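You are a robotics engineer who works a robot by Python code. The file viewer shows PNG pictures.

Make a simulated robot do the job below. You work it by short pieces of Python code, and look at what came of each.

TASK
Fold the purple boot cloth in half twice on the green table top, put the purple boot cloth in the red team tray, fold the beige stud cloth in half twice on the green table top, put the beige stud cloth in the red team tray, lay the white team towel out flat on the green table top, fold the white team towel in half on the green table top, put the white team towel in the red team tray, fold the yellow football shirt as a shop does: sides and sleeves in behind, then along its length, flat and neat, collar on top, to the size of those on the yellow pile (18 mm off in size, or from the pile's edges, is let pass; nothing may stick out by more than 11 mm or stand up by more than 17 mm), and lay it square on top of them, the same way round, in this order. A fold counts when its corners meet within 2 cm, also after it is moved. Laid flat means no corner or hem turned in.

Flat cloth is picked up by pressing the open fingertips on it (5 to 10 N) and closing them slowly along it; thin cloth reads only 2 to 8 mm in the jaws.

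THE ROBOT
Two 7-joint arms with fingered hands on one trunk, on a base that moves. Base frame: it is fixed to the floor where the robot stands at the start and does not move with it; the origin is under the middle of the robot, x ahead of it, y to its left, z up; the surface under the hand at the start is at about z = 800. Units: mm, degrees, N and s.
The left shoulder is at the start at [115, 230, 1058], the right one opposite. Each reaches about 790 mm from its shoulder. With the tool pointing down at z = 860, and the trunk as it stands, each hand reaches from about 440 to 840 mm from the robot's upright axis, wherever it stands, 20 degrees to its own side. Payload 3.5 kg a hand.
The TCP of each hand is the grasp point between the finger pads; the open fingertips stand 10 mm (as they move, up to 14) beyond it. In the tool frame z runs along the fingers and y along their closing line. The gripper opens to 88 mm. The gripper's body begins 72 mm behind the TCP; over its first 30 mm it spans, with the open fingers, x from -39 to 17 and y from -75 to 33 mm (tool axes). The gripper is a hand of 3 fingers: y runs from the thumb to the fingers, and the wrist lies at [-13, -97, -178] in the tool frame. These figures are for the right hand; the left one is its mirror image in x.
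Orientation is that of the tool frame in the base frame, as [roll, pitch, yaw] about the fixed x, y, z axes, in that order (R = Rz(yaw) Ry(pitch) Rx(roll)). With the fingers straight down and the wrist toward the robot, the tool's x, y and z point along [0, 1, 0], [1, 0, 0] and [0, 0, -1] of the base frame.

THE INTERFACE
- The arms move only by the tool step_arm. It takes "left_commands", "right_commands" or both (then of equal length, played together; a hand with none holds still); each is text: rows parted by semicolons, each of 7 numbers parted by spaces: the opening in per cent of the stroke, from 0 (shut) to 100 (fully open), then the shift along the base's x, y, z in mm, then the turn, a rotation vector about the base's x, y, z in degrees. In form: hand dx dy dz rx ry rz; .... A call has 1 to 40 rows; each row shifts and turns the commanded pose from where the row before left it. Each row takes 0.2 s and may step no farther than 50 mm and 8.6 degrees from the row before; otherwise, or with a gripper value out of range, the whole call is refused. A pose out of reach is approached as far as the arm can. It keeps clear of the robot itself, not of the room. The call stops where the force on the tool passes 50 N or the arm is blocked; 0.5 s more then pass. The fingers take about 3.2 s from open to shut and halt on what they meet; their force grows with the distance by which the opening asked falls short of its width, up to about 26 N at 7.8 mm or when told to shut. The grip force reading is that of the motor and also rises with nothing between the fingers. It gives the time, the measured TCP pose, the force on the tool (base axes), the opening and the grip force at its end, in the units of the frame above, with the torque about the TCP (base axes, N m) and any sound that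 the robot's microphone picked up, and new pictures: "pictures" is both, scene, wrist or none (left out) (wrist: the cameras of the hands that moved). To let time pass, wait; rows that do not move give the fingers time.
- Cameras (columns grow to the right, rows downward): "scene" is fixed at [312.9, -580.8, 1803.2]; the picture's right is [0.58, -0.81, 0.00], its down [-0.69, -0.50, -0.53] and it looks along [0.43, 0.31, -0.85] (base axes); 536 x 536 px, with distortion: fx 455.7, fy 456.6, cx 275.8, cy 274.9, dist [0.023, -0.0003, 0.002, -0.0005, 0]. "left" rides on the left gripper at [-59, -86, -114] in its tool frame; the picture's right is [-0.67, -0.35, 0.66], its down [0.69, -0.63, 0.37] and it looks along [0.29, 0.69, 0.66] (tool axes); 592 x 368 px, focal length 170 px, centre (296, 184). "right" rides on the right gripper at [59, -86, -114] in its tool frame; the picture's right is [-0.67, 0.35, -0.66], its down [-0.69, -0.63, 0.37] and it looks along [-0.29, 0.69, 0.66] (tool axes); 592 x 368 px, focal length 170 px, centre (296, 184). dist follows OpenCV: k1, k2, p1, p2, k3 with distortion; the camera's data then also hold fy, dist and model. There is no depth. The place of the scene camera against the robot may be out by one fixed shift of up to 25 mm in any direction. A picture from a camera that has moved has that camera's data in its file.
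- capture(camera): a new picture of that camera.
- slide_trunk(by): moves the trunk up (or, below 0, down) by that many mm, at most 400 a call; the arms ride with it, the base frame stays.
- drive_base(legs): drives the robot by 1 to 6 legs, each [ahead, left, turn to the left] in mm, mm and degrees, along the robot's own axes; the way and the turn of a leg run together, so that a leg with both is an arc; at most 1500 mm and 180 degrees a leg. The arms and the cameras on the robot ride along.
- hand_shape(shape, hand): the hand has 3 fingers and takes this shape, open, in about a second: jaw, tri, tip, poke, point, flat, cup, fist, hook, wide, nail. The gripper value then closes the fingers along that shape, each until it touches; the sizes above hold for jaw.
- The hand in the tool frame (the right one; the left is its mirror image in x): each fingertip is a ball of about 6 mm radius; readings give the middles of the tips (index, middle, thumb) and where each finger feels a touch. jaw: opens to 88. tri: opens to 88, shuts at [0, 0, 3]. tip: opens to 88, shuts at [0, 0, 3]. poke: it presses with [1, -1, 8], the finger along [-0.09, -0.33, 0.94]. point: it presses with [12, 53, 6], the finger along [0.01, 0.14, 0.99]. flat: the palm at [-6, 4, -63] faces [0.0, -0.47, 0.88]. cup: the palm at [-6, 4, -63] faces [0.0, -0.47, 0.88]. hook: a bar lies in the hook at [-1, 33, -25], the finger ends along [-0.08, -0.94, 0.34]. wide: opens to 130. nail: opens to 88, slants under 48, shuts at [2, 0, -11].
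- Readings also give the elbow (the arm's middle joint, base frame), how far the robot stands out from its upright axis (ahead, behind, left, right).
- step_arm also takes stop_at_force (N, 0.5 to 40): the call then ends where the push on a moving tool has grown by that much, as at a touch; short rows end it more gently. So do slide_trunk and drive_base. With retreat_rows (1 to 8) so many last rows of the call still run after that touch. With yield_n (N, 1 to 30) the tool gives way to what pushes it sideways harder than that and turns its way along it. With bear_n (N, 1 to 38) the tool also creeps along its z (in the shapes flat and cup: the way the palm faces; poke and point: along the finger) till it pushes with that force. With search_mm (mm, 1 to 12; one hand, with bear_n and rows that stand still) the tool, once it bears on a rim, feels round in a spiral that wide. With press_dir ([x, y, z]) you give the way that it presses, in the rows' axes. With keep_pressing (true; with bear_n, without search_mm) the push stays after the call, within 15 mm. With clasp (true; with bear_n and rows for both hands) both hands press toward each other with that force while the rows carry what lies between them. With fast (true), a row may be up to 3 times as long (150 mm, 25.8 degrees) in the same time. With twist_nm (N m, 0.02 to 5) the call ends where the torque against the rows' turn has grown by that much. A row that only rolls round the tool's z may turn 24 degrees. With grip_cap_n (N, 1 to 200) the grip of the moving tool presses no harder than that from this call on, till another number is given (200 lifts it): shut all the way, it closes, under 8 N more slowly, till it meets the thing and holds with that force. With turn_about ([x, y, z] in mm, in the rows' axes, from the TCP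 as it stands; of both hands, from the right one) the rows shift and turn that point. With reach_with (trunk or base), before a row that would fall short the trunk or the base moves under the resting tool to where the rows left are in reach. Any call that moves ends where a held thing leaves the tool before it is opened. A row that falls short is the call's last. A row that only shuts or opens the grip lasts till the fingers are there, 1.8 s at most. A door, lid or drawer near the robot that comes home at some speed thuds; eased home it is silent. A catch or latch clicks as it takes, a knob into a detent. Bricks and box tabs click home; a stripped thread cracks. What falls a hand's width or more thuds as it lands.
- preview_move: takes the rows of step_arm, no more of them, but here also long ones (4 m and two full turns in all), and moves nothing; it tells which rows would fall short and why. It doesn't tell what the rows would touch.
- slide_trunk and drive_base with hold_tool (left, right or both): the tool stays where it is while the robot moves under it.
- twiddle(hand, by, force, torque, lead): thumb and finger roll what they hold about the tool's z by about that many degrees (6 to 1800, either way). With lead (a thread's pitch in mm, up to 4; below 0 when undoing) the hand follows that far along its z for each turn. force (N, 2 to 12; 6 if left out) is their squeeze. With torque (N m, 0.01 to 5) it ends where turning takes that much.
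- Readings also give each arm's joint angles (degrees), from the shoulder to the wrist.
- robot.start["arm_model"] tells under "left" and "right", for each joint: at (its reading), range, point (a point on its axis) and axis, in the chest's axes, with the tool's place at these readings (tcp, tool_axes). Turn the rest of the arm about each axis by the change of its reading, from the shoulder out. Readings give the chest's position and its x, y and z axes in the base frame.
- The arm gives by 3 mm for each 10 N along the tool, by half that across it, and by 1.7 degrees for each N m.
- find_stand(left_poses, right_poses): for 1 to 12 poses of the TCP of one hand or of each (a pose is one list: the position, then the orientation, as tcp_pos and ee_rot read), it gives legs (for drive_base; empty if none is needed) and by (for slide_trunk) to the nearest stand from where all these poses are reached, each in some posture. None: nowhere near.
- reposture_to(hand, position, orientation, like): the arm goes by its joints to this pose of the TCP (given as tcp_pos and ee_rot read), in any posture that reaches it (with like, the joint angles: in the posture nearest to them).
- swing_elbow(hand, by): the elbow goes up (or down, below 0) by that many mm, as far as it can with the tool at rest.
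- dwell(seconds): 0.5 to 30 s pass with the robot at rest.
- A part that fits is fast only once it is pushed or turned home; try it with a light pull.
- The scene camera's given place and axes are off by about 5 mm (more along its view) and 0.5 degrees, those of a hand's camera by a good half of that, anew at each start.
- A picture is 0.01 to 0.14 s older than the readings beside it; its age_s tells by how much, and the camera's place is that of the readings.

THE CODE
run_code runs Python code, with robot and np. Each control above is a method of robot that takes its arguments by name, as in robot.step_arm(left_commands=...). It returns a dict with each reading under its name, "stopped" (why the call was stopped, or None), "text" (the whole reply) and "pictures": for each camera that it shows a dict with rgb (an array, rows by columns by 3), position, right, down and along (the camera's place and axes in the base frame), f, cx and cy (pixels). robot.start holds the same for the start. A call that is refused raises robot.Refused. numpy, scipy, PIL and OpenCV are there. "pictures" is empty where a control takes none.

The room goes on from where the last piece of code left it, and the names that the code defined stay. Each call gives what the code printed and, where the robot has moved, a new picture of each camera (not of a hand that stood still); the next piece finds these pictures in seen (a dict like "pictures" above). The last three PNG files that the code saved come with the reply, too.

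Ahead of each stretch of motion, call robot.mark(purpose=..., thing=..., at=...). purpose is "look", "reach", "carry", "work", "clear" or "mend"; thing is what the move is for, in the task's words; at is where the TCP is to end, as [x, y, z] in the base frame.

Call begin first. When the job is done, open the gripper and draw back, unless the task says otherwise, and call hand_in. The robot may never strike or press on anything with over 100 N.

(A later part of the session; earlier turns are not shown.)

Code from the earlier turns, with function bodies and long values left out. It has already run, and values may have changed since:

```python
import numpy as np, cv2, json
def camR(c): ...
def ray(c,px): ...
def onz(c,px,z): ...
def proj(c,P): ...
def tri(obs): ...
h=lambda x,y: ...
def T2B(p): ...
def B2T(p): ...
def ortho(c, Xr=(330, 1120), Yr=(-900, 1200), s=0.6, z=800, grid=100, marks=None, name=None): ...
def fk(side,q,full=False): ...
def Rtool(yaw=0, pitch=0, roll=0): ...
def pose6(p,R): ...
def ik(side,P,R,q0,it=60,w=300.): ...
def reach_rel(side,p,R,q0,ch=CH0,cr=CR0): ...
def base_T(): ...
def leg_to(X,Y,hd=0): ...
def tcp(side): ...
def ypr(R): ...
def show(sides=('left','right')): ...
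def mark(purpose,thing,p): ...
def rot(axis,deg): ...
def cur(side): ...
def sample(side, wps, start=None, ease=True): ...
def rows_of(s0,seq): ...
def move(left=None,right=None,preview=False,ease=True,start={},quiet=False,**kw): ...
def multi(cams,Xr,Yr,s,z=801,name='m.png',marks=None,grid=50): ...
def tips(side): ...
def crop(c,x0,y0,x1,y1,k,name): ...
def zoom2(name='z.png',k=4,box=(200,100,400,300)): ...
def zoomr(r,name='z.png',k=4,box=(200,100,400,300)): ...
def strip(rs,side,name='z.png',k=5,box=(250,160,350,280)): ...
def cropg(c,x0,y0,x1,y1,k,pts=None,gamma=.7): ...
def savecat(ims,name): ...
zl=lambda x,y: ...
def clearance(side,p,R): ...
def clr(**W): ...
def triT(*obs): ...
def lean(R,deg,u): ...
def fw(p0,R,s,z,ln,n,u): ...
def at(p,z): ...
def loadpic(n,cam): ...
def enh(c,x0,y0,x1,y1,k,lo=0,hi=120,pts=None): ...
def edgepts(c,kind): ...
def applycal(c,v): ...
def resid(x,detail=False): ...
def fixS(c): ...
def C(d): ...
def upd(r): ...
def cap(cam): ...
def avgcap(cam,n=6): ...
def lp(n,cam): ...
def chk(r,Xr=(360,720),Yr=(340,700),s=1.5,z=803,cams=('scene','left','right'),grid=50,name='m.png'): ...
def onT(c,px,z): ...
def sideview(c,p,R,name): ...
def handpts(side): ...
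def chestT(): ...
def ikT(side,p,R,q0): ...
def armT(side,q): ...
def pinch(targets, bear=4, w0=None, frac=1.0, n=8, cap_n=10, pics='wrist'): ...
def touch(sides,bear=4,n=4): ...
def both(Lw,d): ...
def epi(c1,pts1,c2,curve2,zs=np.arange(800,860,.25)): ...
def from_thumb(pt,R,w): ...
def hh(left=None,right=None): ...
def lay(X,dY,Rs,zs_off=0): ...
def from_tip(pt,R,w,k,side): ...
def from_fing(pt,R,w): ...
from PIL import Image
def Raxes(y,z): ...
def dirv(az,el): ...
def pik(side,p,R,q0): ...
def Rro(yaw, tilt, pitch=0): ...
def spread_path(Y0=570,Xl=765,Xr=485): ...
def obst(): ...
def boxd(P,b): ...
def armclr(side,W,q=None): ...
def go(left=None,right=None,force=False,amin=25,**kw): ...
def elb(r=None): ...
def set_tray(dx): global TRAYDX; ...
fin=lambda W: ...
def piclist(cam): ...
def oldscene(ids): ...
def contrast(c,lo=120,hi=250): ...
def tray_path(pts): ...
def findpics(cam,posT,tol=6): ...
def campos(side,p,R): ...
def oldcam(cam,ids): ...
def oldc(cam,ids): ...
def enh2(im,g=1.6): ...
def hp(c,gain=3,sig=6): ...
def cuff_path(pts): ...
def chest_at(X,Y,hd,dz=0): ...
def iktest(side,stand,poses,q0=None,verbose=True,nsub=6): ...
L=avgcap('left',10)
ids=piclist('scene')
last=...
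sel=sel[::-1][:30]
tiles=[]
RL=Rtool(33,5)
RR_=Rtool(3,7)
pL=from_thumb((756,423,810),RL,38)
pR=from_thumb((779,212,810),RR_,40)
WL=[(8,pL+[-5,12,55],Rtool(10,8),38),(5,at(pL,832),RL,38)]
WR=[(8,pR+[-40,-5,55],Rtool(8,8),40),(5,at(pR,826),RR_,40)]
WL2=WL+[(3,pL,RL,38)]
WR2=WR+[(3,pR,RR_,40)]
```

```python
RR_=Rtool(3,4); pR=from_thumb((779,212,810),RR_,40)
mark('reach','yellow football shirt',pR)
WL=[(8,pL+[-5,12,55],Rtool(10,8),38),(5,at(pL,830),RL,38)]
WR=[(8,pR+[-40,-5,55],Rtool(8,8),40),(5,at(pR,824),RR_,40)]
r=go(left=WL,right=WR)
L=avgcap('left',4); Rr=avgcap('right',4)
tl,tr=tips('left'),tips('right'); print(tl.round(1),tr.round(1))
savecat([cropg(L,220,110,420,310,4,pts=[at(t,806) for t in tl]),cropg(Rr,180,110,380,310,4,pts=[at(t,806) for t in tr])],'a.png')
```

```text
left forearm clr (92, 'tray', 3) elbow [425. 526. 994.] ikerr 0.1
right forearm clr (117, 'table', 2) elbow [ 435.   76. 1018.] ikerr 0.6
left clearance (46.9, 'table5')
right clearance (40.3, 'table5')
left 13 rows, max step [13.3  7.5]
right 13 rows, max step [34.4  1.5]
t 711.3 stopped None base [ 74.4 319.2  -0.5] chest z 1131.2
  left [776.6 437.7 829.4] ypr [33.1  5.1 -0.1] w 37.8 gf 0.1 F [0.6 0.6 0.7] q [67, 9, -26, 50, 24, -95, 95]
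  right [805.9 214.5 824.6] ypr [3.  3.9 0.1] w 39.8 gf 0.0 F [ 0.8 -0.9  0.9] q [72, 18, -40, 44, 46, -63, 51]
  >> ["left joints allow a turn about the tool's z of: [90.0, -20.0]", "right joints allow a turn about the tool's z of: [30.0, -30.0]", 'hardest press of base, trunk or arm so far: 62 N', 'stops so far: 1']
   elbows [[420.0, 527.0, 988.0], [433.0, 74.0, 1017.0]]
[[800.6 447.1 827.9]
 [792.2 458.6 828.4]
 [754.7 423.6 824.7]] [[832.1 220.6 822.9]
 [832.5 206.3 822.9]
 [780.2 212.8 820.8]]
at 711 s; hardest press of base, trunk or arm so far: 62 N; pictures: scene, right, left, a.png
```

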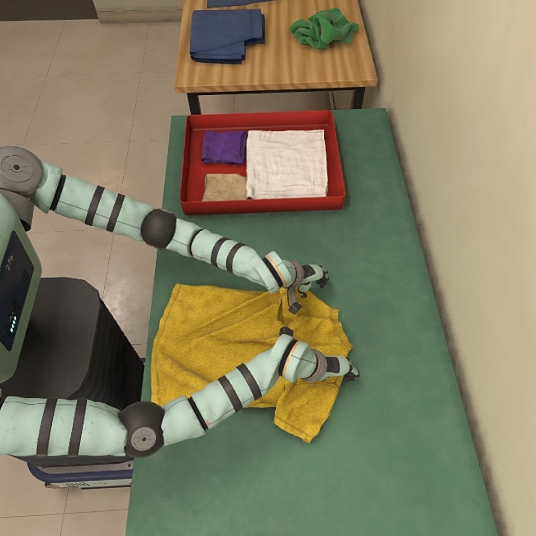

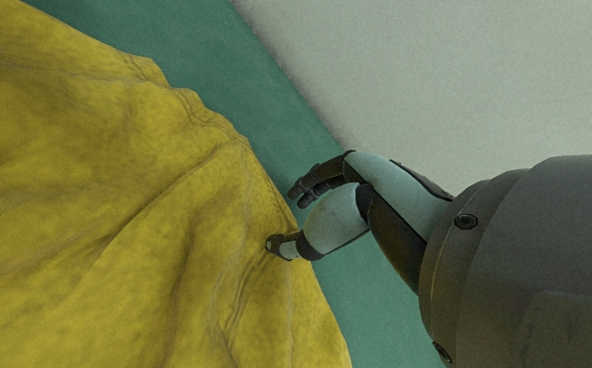

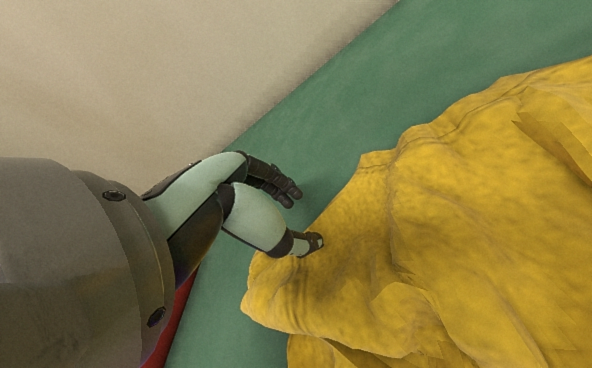

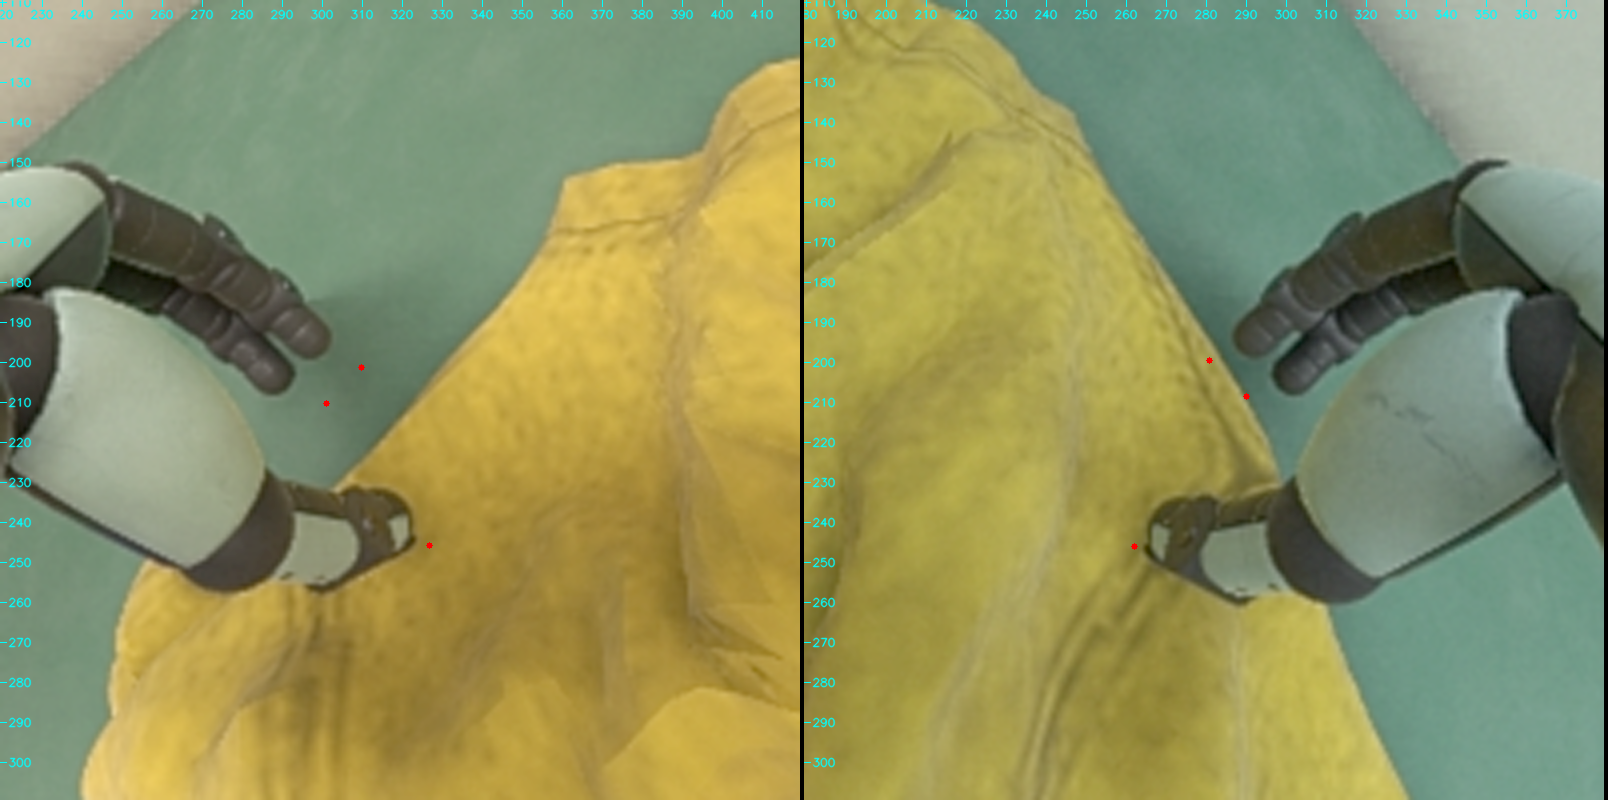

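```python
pR=from_thumb((784,211,810),RR_,44)
r=move(left=[(4,at(pL,814),RL,38),(3,None,None,None)],right=[(4,at(pR,814),RR_,44),(3,None,None,None)],bear_n=4)
print(tips('left').round(1),tips('right').round(1))
r=pinch({'left':-1,'right':-1},bear=4,cap_n=12)
L=avgcap('left',3); Rr=avgcap('right',3)
savecat([cropg(L,220,110,420,310,4),cropg(Rr,180,110,380,310,4)],'a.png')
```

```text
left 7 rows, max step [5.3 0. ]
right 7 rows, max step [4.2 0. ]
t 713.2 stopped None base [ 74.3 319.3  -0.5] chest z 1131.2
  left [776.2 436.  816.7] ypr [33.1  5.  -0.1] w 37.8 gf 0.0 F [ 2.2 -1.5  1.1] q [67, 8, -26, 48, 22, -93, 95]
  right [811.6 212.6 814.6] ypr [3.  3.9 0.1] w 42.9 gf 0.0 F [ 0.2 -0.5  2.5] q [73, 16, -40, 38, 46, -59, 48]
  >> ["left joints allow a turn about the tool's z of: [90.0, -20.0]", "right joints allow a turn about the tool's z of: [30.0, -20.0]", 'hardest press of base, trunk or arm so far: 62 N', 'stops so far: 1']
[[800.1 445.4 815.2]
 [791.8 456.9 815.6]
 [754.2 421.9 812. ]] [[838.4 218.6 814. ]
 [840.2 204.3 813.6]
 [783.7 210.3 810.8]]
left 11 rows, max step [2.1 0. ]
right 11 rows, max step [2.5 0. ]
t 716.0 stopped None base [ 74.3 319.3  -0.5] chest z 1131.3
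  left [761.3 427.1 813.7] ypr [33.1  5.1 -0.1] w 0.0 gf 12.1 F [ 0.9 -1.3  2.1] q [64, 7, -26, 53, 22, -96, 97]
  right [791.  211.  809.7] ypr [3.  3.9 0.1] w 10.1 gf 12.2 F [ 1.6 -0.1  3.8] q [68, 19, -40, 50, 44, -65, 54]
  >> ["left joints allow a turn about the tool's z of: [100.0, -20.0]", "right joints allow a turn about the tool's z of: [40.0, -40.0]", 'hardest press of base, trunk or arm so far: 62 N', 'stops so far: 1']
left [[-5.8, 2.4, 2.6], [8.8, 0.1, 2.9], [0.3, -3.5, 2.6]]
right [[5.3, 8.9, 1.8], [-8.8, 8.4, 1.9], [1.7, -3.4, 0.2]]
at 717 s; hardest press of base, trunk or arm so far: 62 N; pictures: scene, right, left, a.png
```

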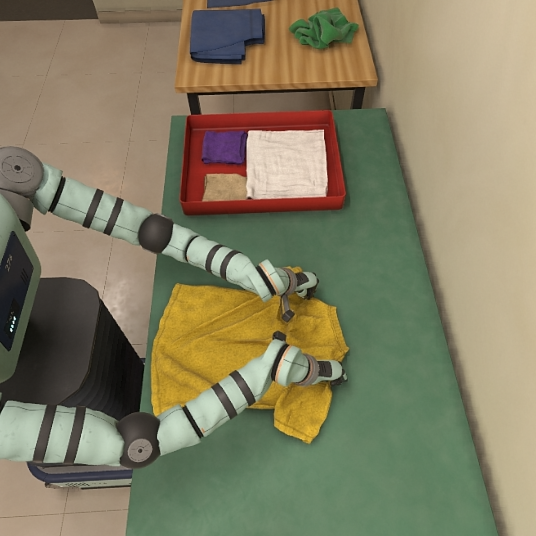

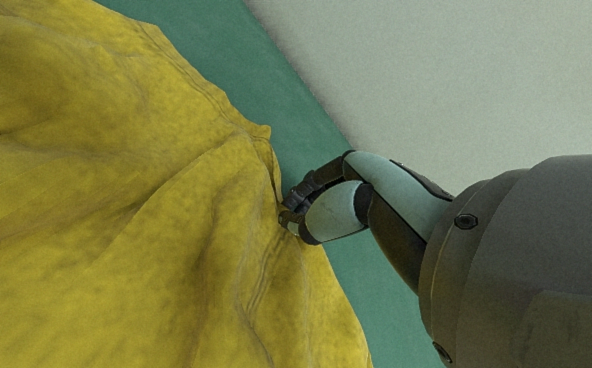

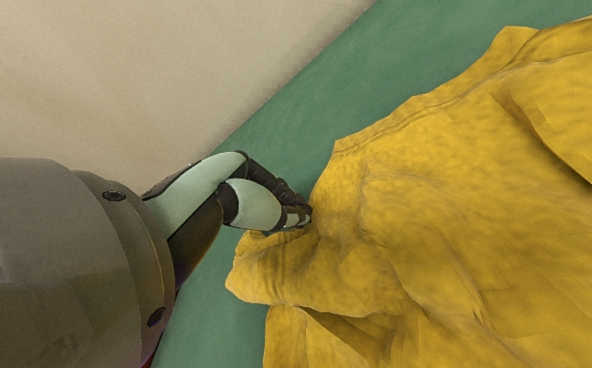

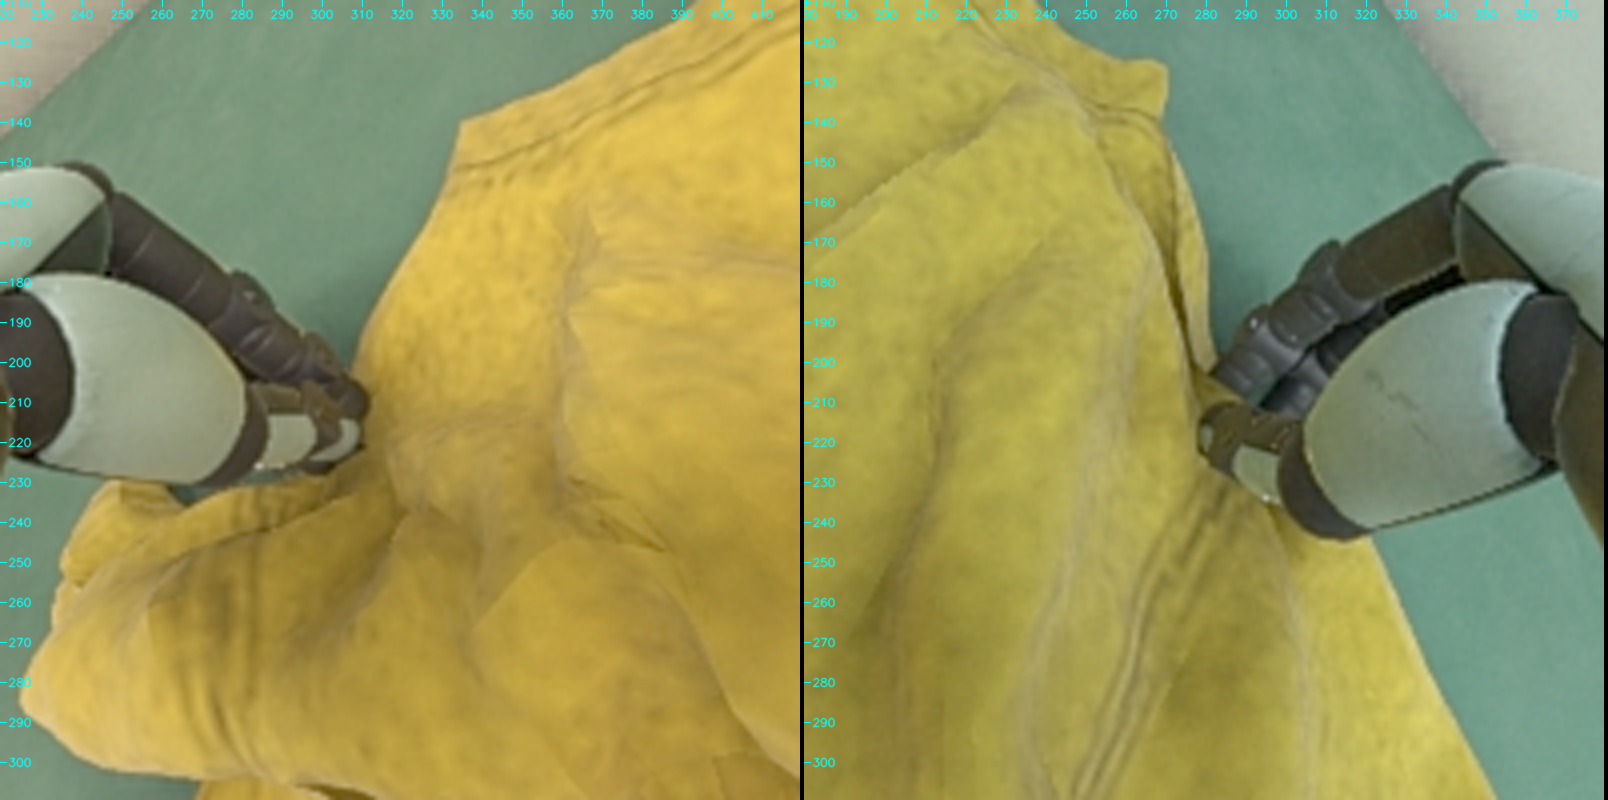

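```python
mark('mend','yellow football shirt',(760,432,845))
pl,Rl=tcp('left')
r=move(left=[(2,pl+[4,3,14],None,10),(4,pl+[0,6,34],None,42)])
L=avgcap('left',6); Rr=avgcap('right',3); S=avgcap('scene',6)
savecat([cropg(L,220,110,440,368,4,gamma=.9),cropg(Rr,0,0,260,258,4,gamma=.8)],'a.png')
multi([L,S],(660,880),(340,560),3.5,z=812,name='b2.png')
```

```text
left 6 rows, max step [8.9 0. ]
t 718.2 stopped None base [ 74.4 319.2  -0.4] chest z 1131.2
  left [761.4 433.4 846.7] ypr [33.1  5.1 -0.1] w 40.2 gf 0.1 F [-0.7  0.2  0.7] q [64, 8, -22, 58, 24, -103, 96]
  >> ["left joints allow a turn about the tool's z of: [100.0, -30.0]", 'hardest press of base, trunk or arm so far: 62 N', 'stops so far: 1']
at 718 s; hardest press of base, trunk or arm so far: 62 N; pictures: scene, left, a.png, b2.png
```

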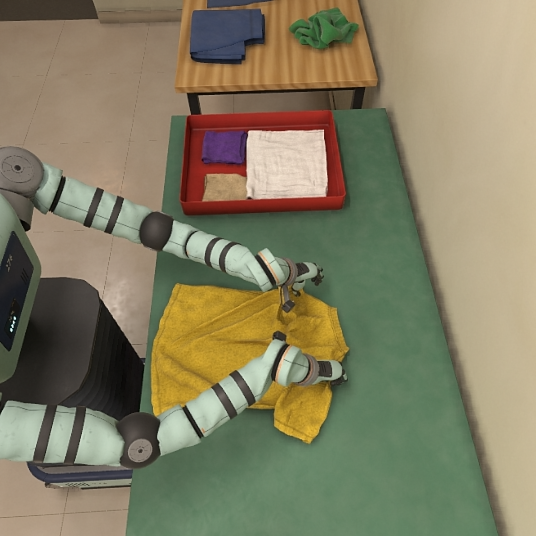

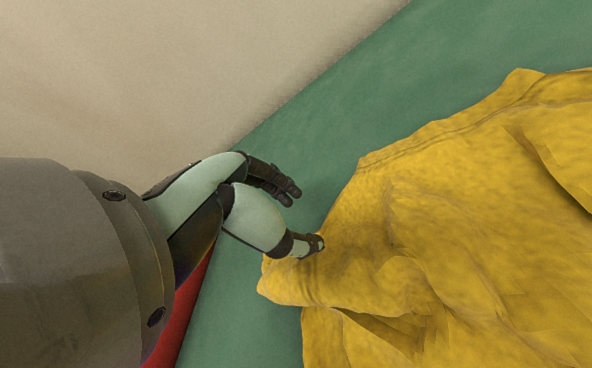

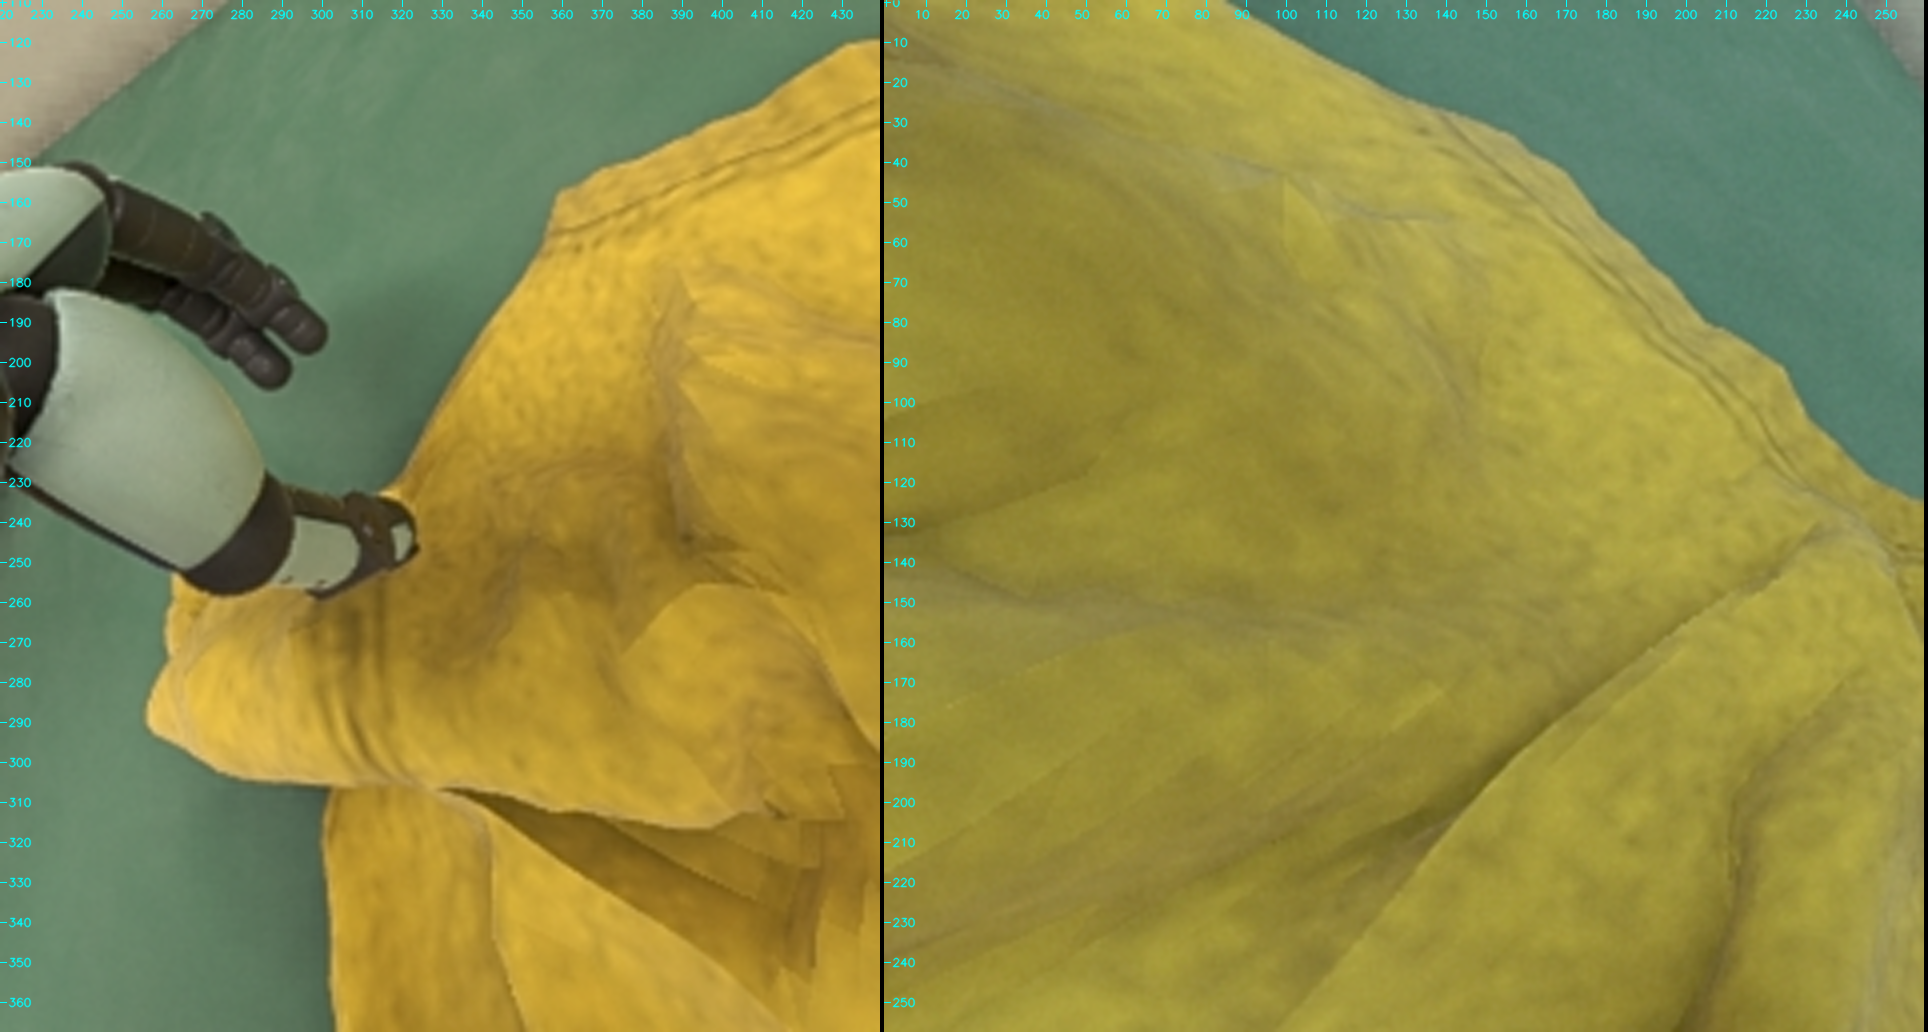

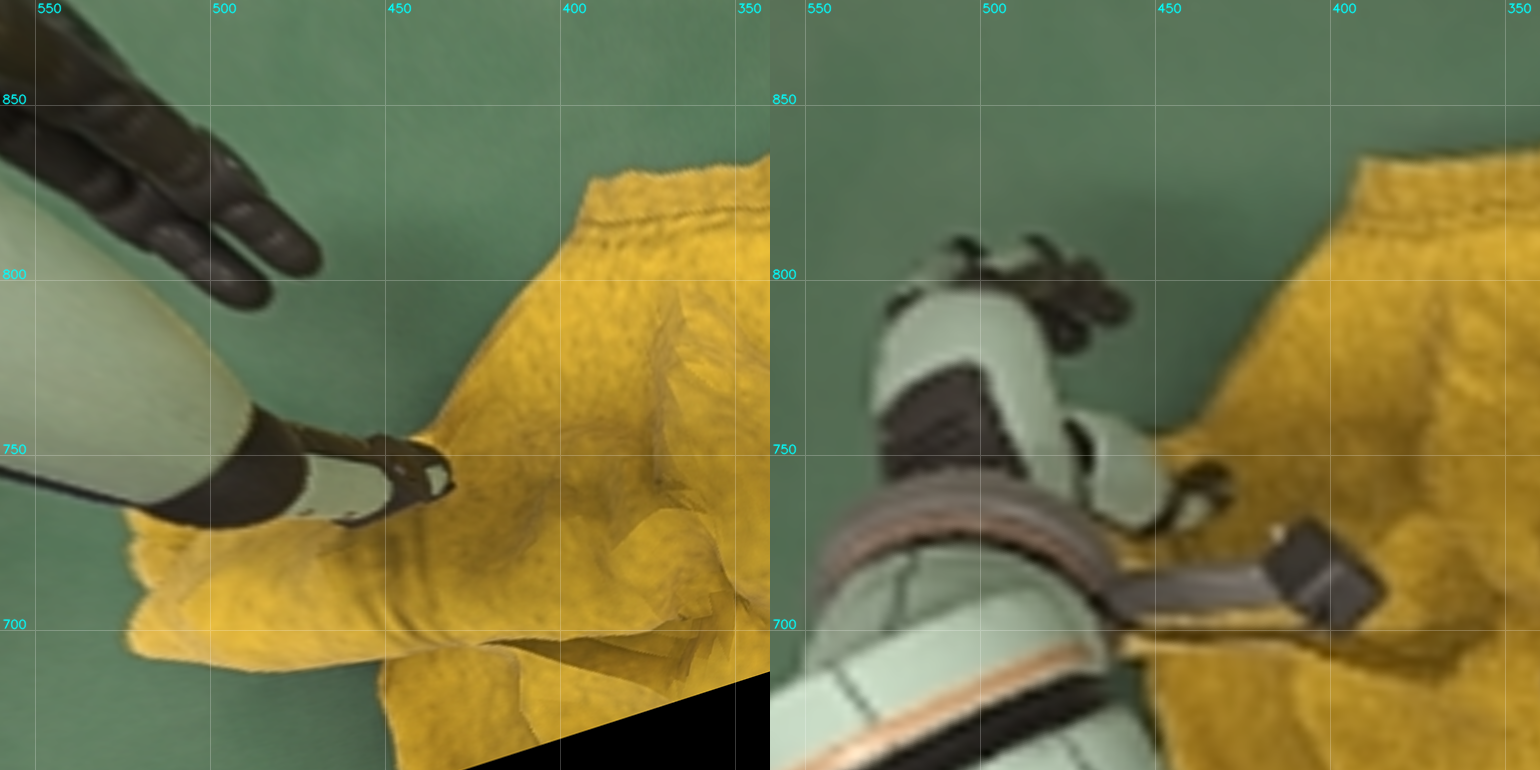

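```python
RL=Rtool(46,4); pL=from_thumb((764,398,809.5),RL,40)
WL=[(3,at(pL,830),RL,40),(3,at(pL,813),RL,40)]
hh(WL,None); print(pL)
mark('reach','yellow football shirt',pL)
r=go(left=WL)
r=touch(['left'],bear=4.5,n=5); print(tips('left').round(1))
L=avgcap('left',3)
savecat([cropg(L,220,110,420,310,4)],'a.png')
```

```text
hand-hand (27.2, 0)
[781.88144229 416.51677554 814.10684766]
left forearm clr (135, 'table', 5) elbow [ 433.  449. 1060.] ikerr 5.4
left clearance (29.3, 'table5')
left hand would fall short: row 4 (row 4: the arm is stretched; short by 7.0 mm and 0.0 degrees; the last pose is in reach with the trunk moved by -100.0 mm; with reach_with the robot looks for a place from which the rows are in reach)
left fingertips at the last pose, as now bent (base frame): [[840.0, -361.0, 812.0], [841.0, -347.0, 812.0], [786.0, -350.0, 808.0]]
Traceback (most recent call last):
  File "code294", line 6, in <module>
    r=go(left=WL)
  File "code196", line 25, in go
    r=_go0(left=left,right=right,force=force,**kw); elb(r); return r
  File "code27", line 24, in go
    print(p['text']); raise RuntimeError('not in reach; nothing moved')
                      ^^^^^^^^^^^^^^^^^^^^^^^^^^^^^^^^^^^^^^^^^^^^^^^^^
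RuntimeError: not in reach; nothing moved
at 718 s; hardest press of base, trunk or arm so far: 62 N; pictures: scene
```

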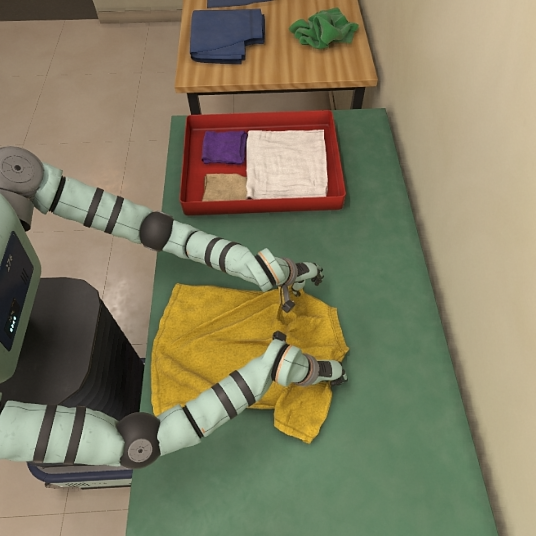

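```python
RL=Rtool(36,4); pL=from_thumb((762,399,809.5),RL,40)
WL=[(3,at(pL,830),RL,40),(3,at(pL,813),RL,40)]
hh(WL,None); print(pL)
r=go(left=WL)
r=touch(['left'],bear=4.5,n=5); print(tips('left').round(1))
L=avgcap('left',3)
savecat([cropg(L,220,110,420,310,4)],'a.png')
```

```text
hand-hand (18.1, 5)
[782.82518733 414.13038425 814.10684766]
left forearm clr (134, 'table', 5) elbow [ 430.  484. 1022.] ikerr 0.6
left clearance (29.3, 'table5')
left 6 rows, max step [15.4  1. ]
t 720.0 stopped None base [ 74.3 319.3  -0.5] chest z 1131.3
  left [784.1 413.4 813.9] ypr [35.5  3.8  0.2] w 39.8 gf 0.1 F [ 1.4 -0.7  3.7] q [75, 3, -26, 32, 20, -86, 96]
  >> ["left joints allow a turn about the tool's z of: [90.0, 0.0]", 'hardest press of base, trunk or arm so far: 62 N', 'stops so far: 1']
   elbows [[429.0, 486.0, 1020.0], [425.0, 61.0, 1000.0]]
left 5 rows, max step [0. 0.]
t 721.2 stopped None base [ 74.4 319.2  -0.4] chest z 1131.3
  left [784.1 413.4 813.6] ypr [35.5  3.8  0.2] w 39.8 gf 0.1 F [ 0.1 -0.5  4. ] q [75, 3, -26, 31, 20, -86, 96]
  >> ["left joints allow a turn about the tool's z of: [90.0, 0.0]", 'hardest press of base, trunk or arm so far: 62 N', 'stops so far: 1']
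[[808.4 424.8 812.2]
 [799.9 435.6 812.6]
 [761.4 397.7 810. ]]
at 721 s; hardest press of base, trunk or arm so far: 62 N; pictures: scene, left, a.png
```

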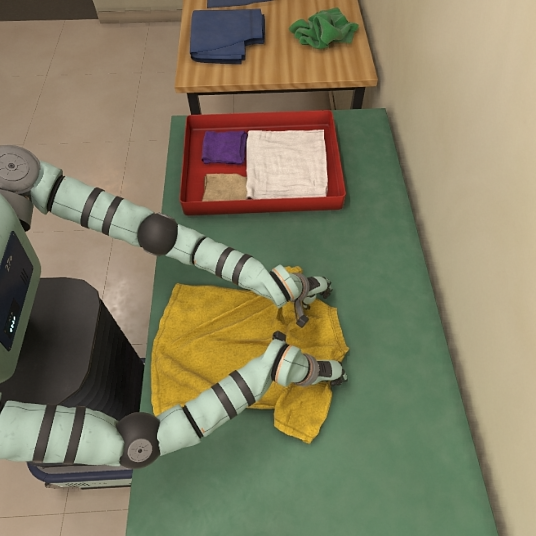

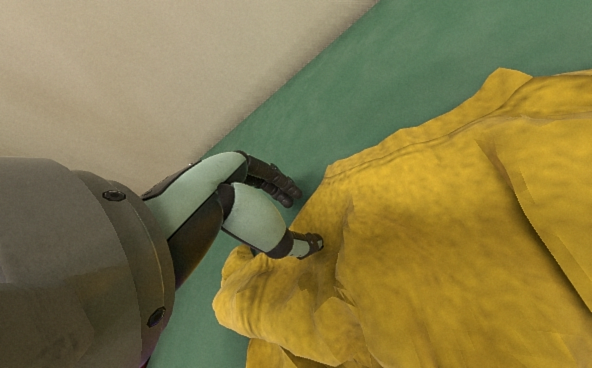

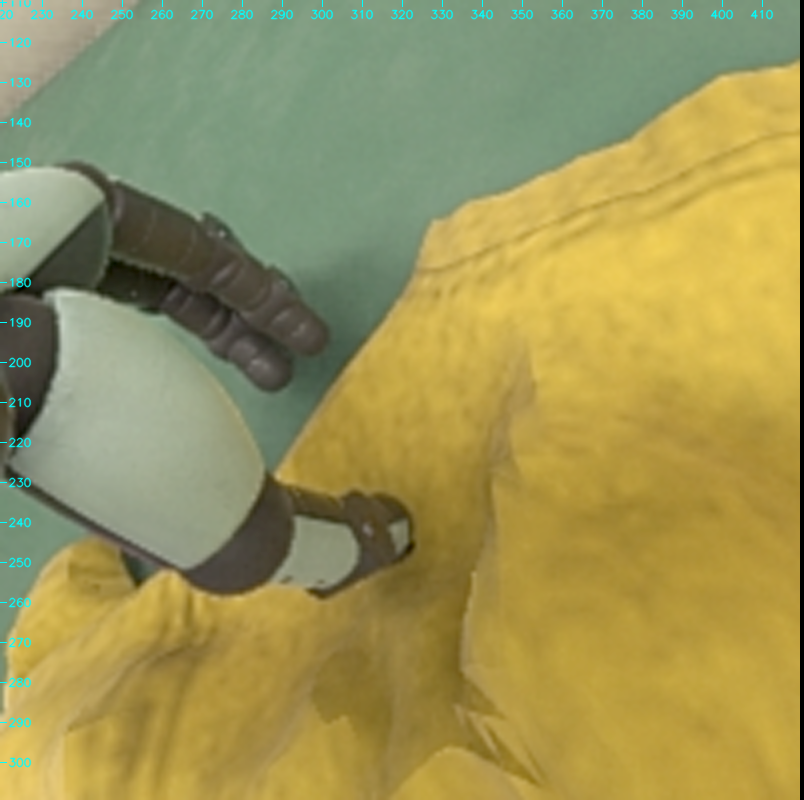

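```python
r=pinch({'left':-1},bear=4.5,cap_n=12)
L=avgcap('left',3)
savecat([cropg(L,220,110,420,310,4)],'a.png')
```

```text
left 11 rows, max step [2.3 0. ]
t 723.9 stopped None base [ 74.3 319.3  -0.5] chest z 1131.3
  left [769.3 402.1 813.7] ypr [35.5  3.9  0.1] w 0.0 gf 11.9 F [ 1.1 -0.2  5.4] q [71, 3, -25, 40, 20, -93, 99]
  >> ["left joints allow a turn about the tool's z of: [100.0, -10.0]", 'hardest press of base, trunk or arm so far: 62 N', 'stops so far: 1']
left [[-5.1, -1.2, 2.6], [10.2, 2.3, 4.9], [2.0, -6.7, 5.0]]
at 724 s; hardest press of base, trunk or arm so far: 62 N; pictures: scene, left, a.png
```

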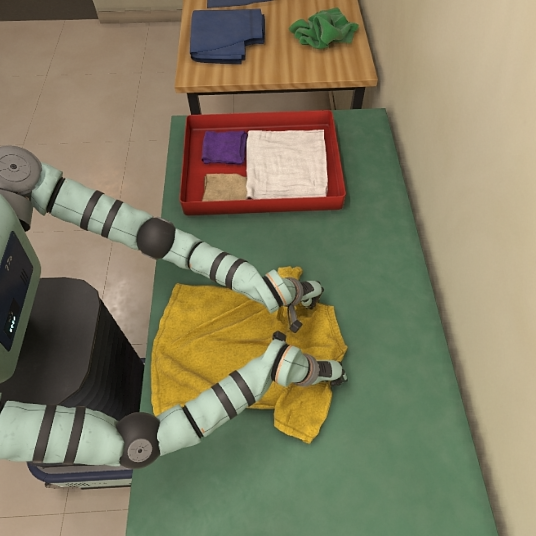

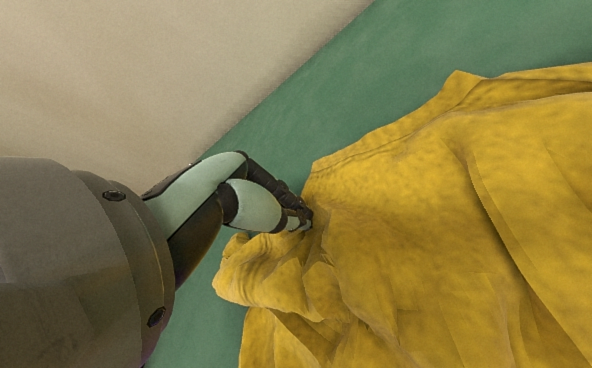

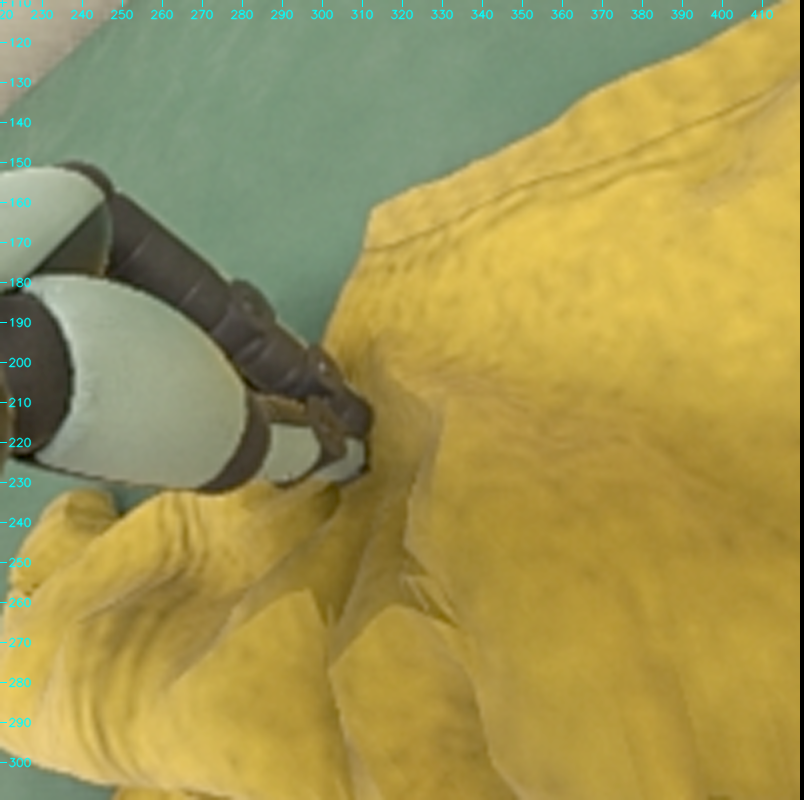

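```python
pl,Rl=tcp('left')
r=move(left=[(4,pl+[3,4,26],None,0)])
L=avgcap('left',6); S=avgcap('scene',6)
savecat([cropg(L,220,110,440,330,4)],'a.png')
multi([L,S],(660,880),(320,540),3.5,z=810,name='b2.png')
```

```text
left 4 rows, max step [9.1 0. ]
t 725.5 stopped None base [ 74.3 319.3  -0.4] chest z 1131.2
  left [771.9 407.1 837.7] ypr [35.5  3.9  0.2] w 0.0 gf 12.3 F [ 2.2 -1.1  0.4] q [71, 4, -23, 44, 21, -98, 98]
  >> ["left joints allow a turn about the tool's z of: [100.0, -10.0]", 'hardest press of base, trunk or arm so far: 62 N', 'stops so far: 1']
at 726 s; hardest press of base, trunk or arm so far: 62 N; pictures: scene, left, a.png, b2.png
```

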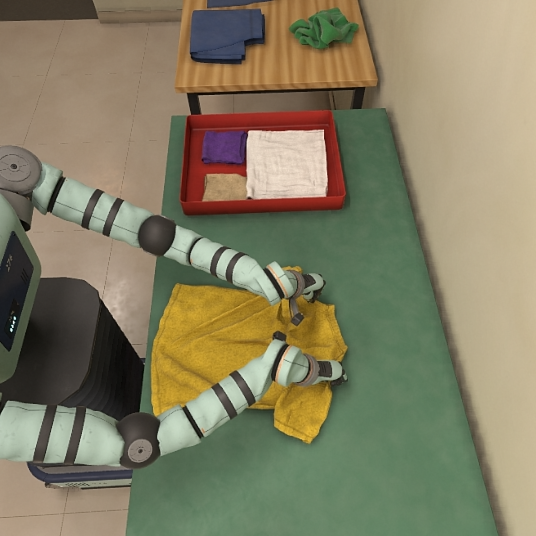

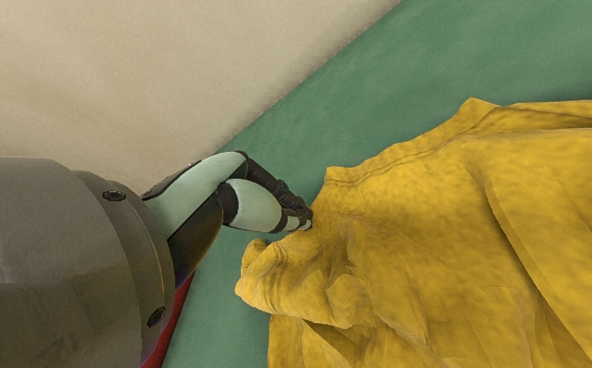

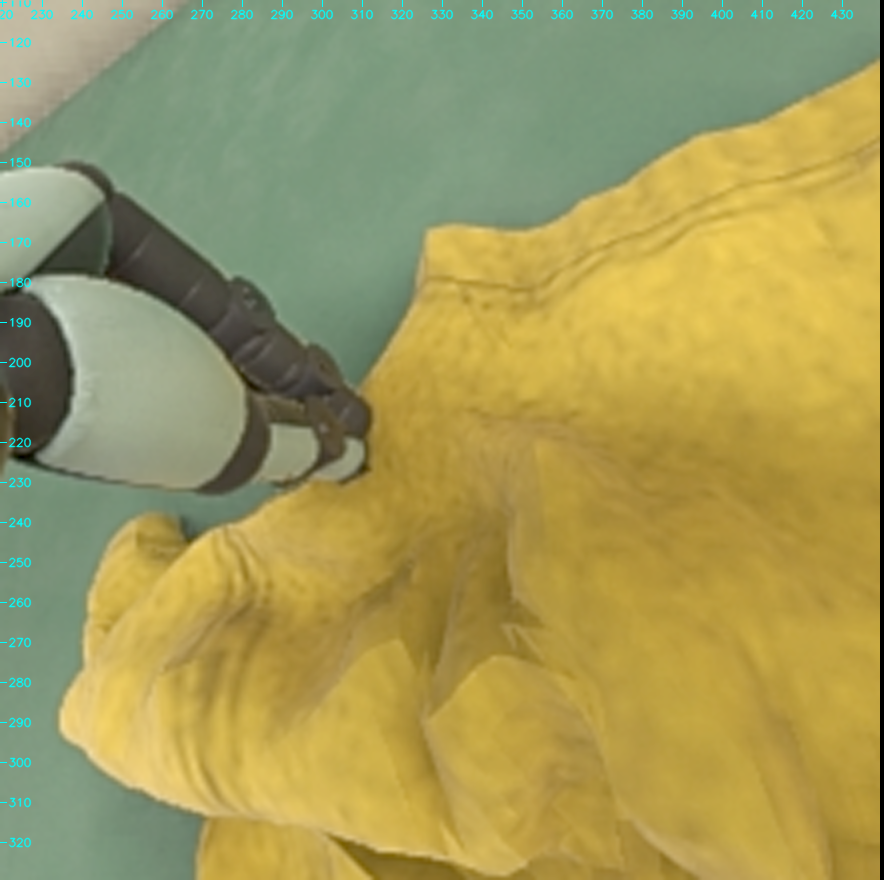

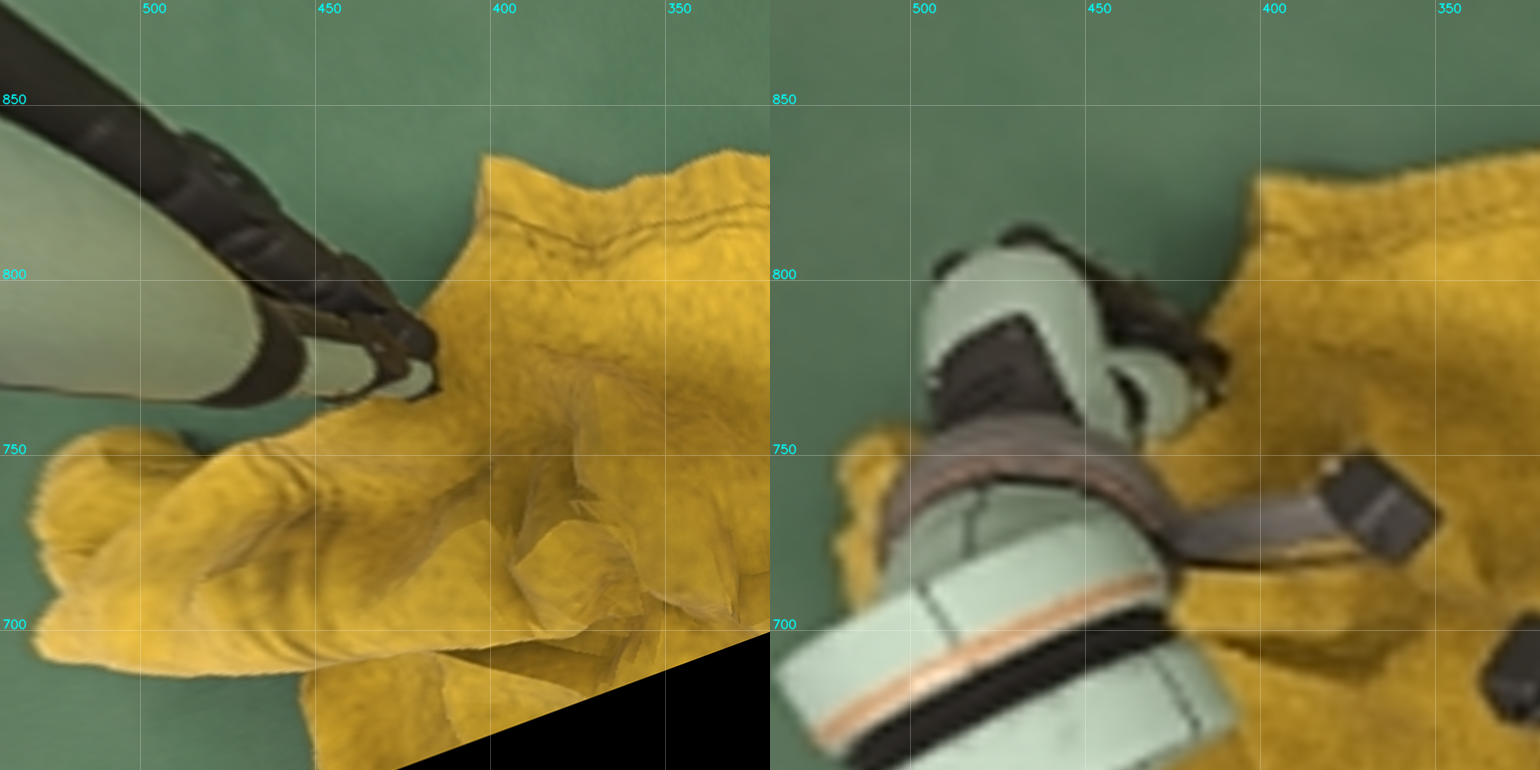

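```python
LA=L
mark('mend','yellow football shirt',(742,462,862))
r=go(left=[(6,[748,458,868],Rtool(22,2),42)])
LB=avgcap('left',8); S=avgcap('scene',8); Rr=avgcap('right',4)
savecat([cropg(LA,220,190,360,330,6,gamma=.9),cropg(LB,260,160,400,300,6,gamma=.9)],'a.png')
multi([LA,LB,S],(670,800),(410,540),4.5,z=825,name='b2.png')
```

```text
left forearm clr (111, 'table', 5) elbow [406. 563. 961.] ikerr 0.7
left clearance (56.0, 'table5')
left 6 rows, max step [15.4  2.3]
t 727.3 stopped None base [ 74.4 319.2  -0.5] chest z 1131.3
  left [747.6 458.5 867.9] ypr [22.2  2.  -0.3] w 41.7 gf 0.0 F [ 0.3 -0.3 -0.4] q [59, 13, -17, 71, 32, -106, 81]
  >> ["left joints allow a turn about the tool's z of: [100.0, -50.0]", 'hardest press of base, trunk or arm so far: 62 N', 'stops so far: 1']
   elbows [[402.0, 562.0, 958.0], [425.0, 61.0, 1000.0]]
at 727 s; hardest press of base, trunk or arm so far: 62 N; pictures: scene, left, a.png, b2.png
```

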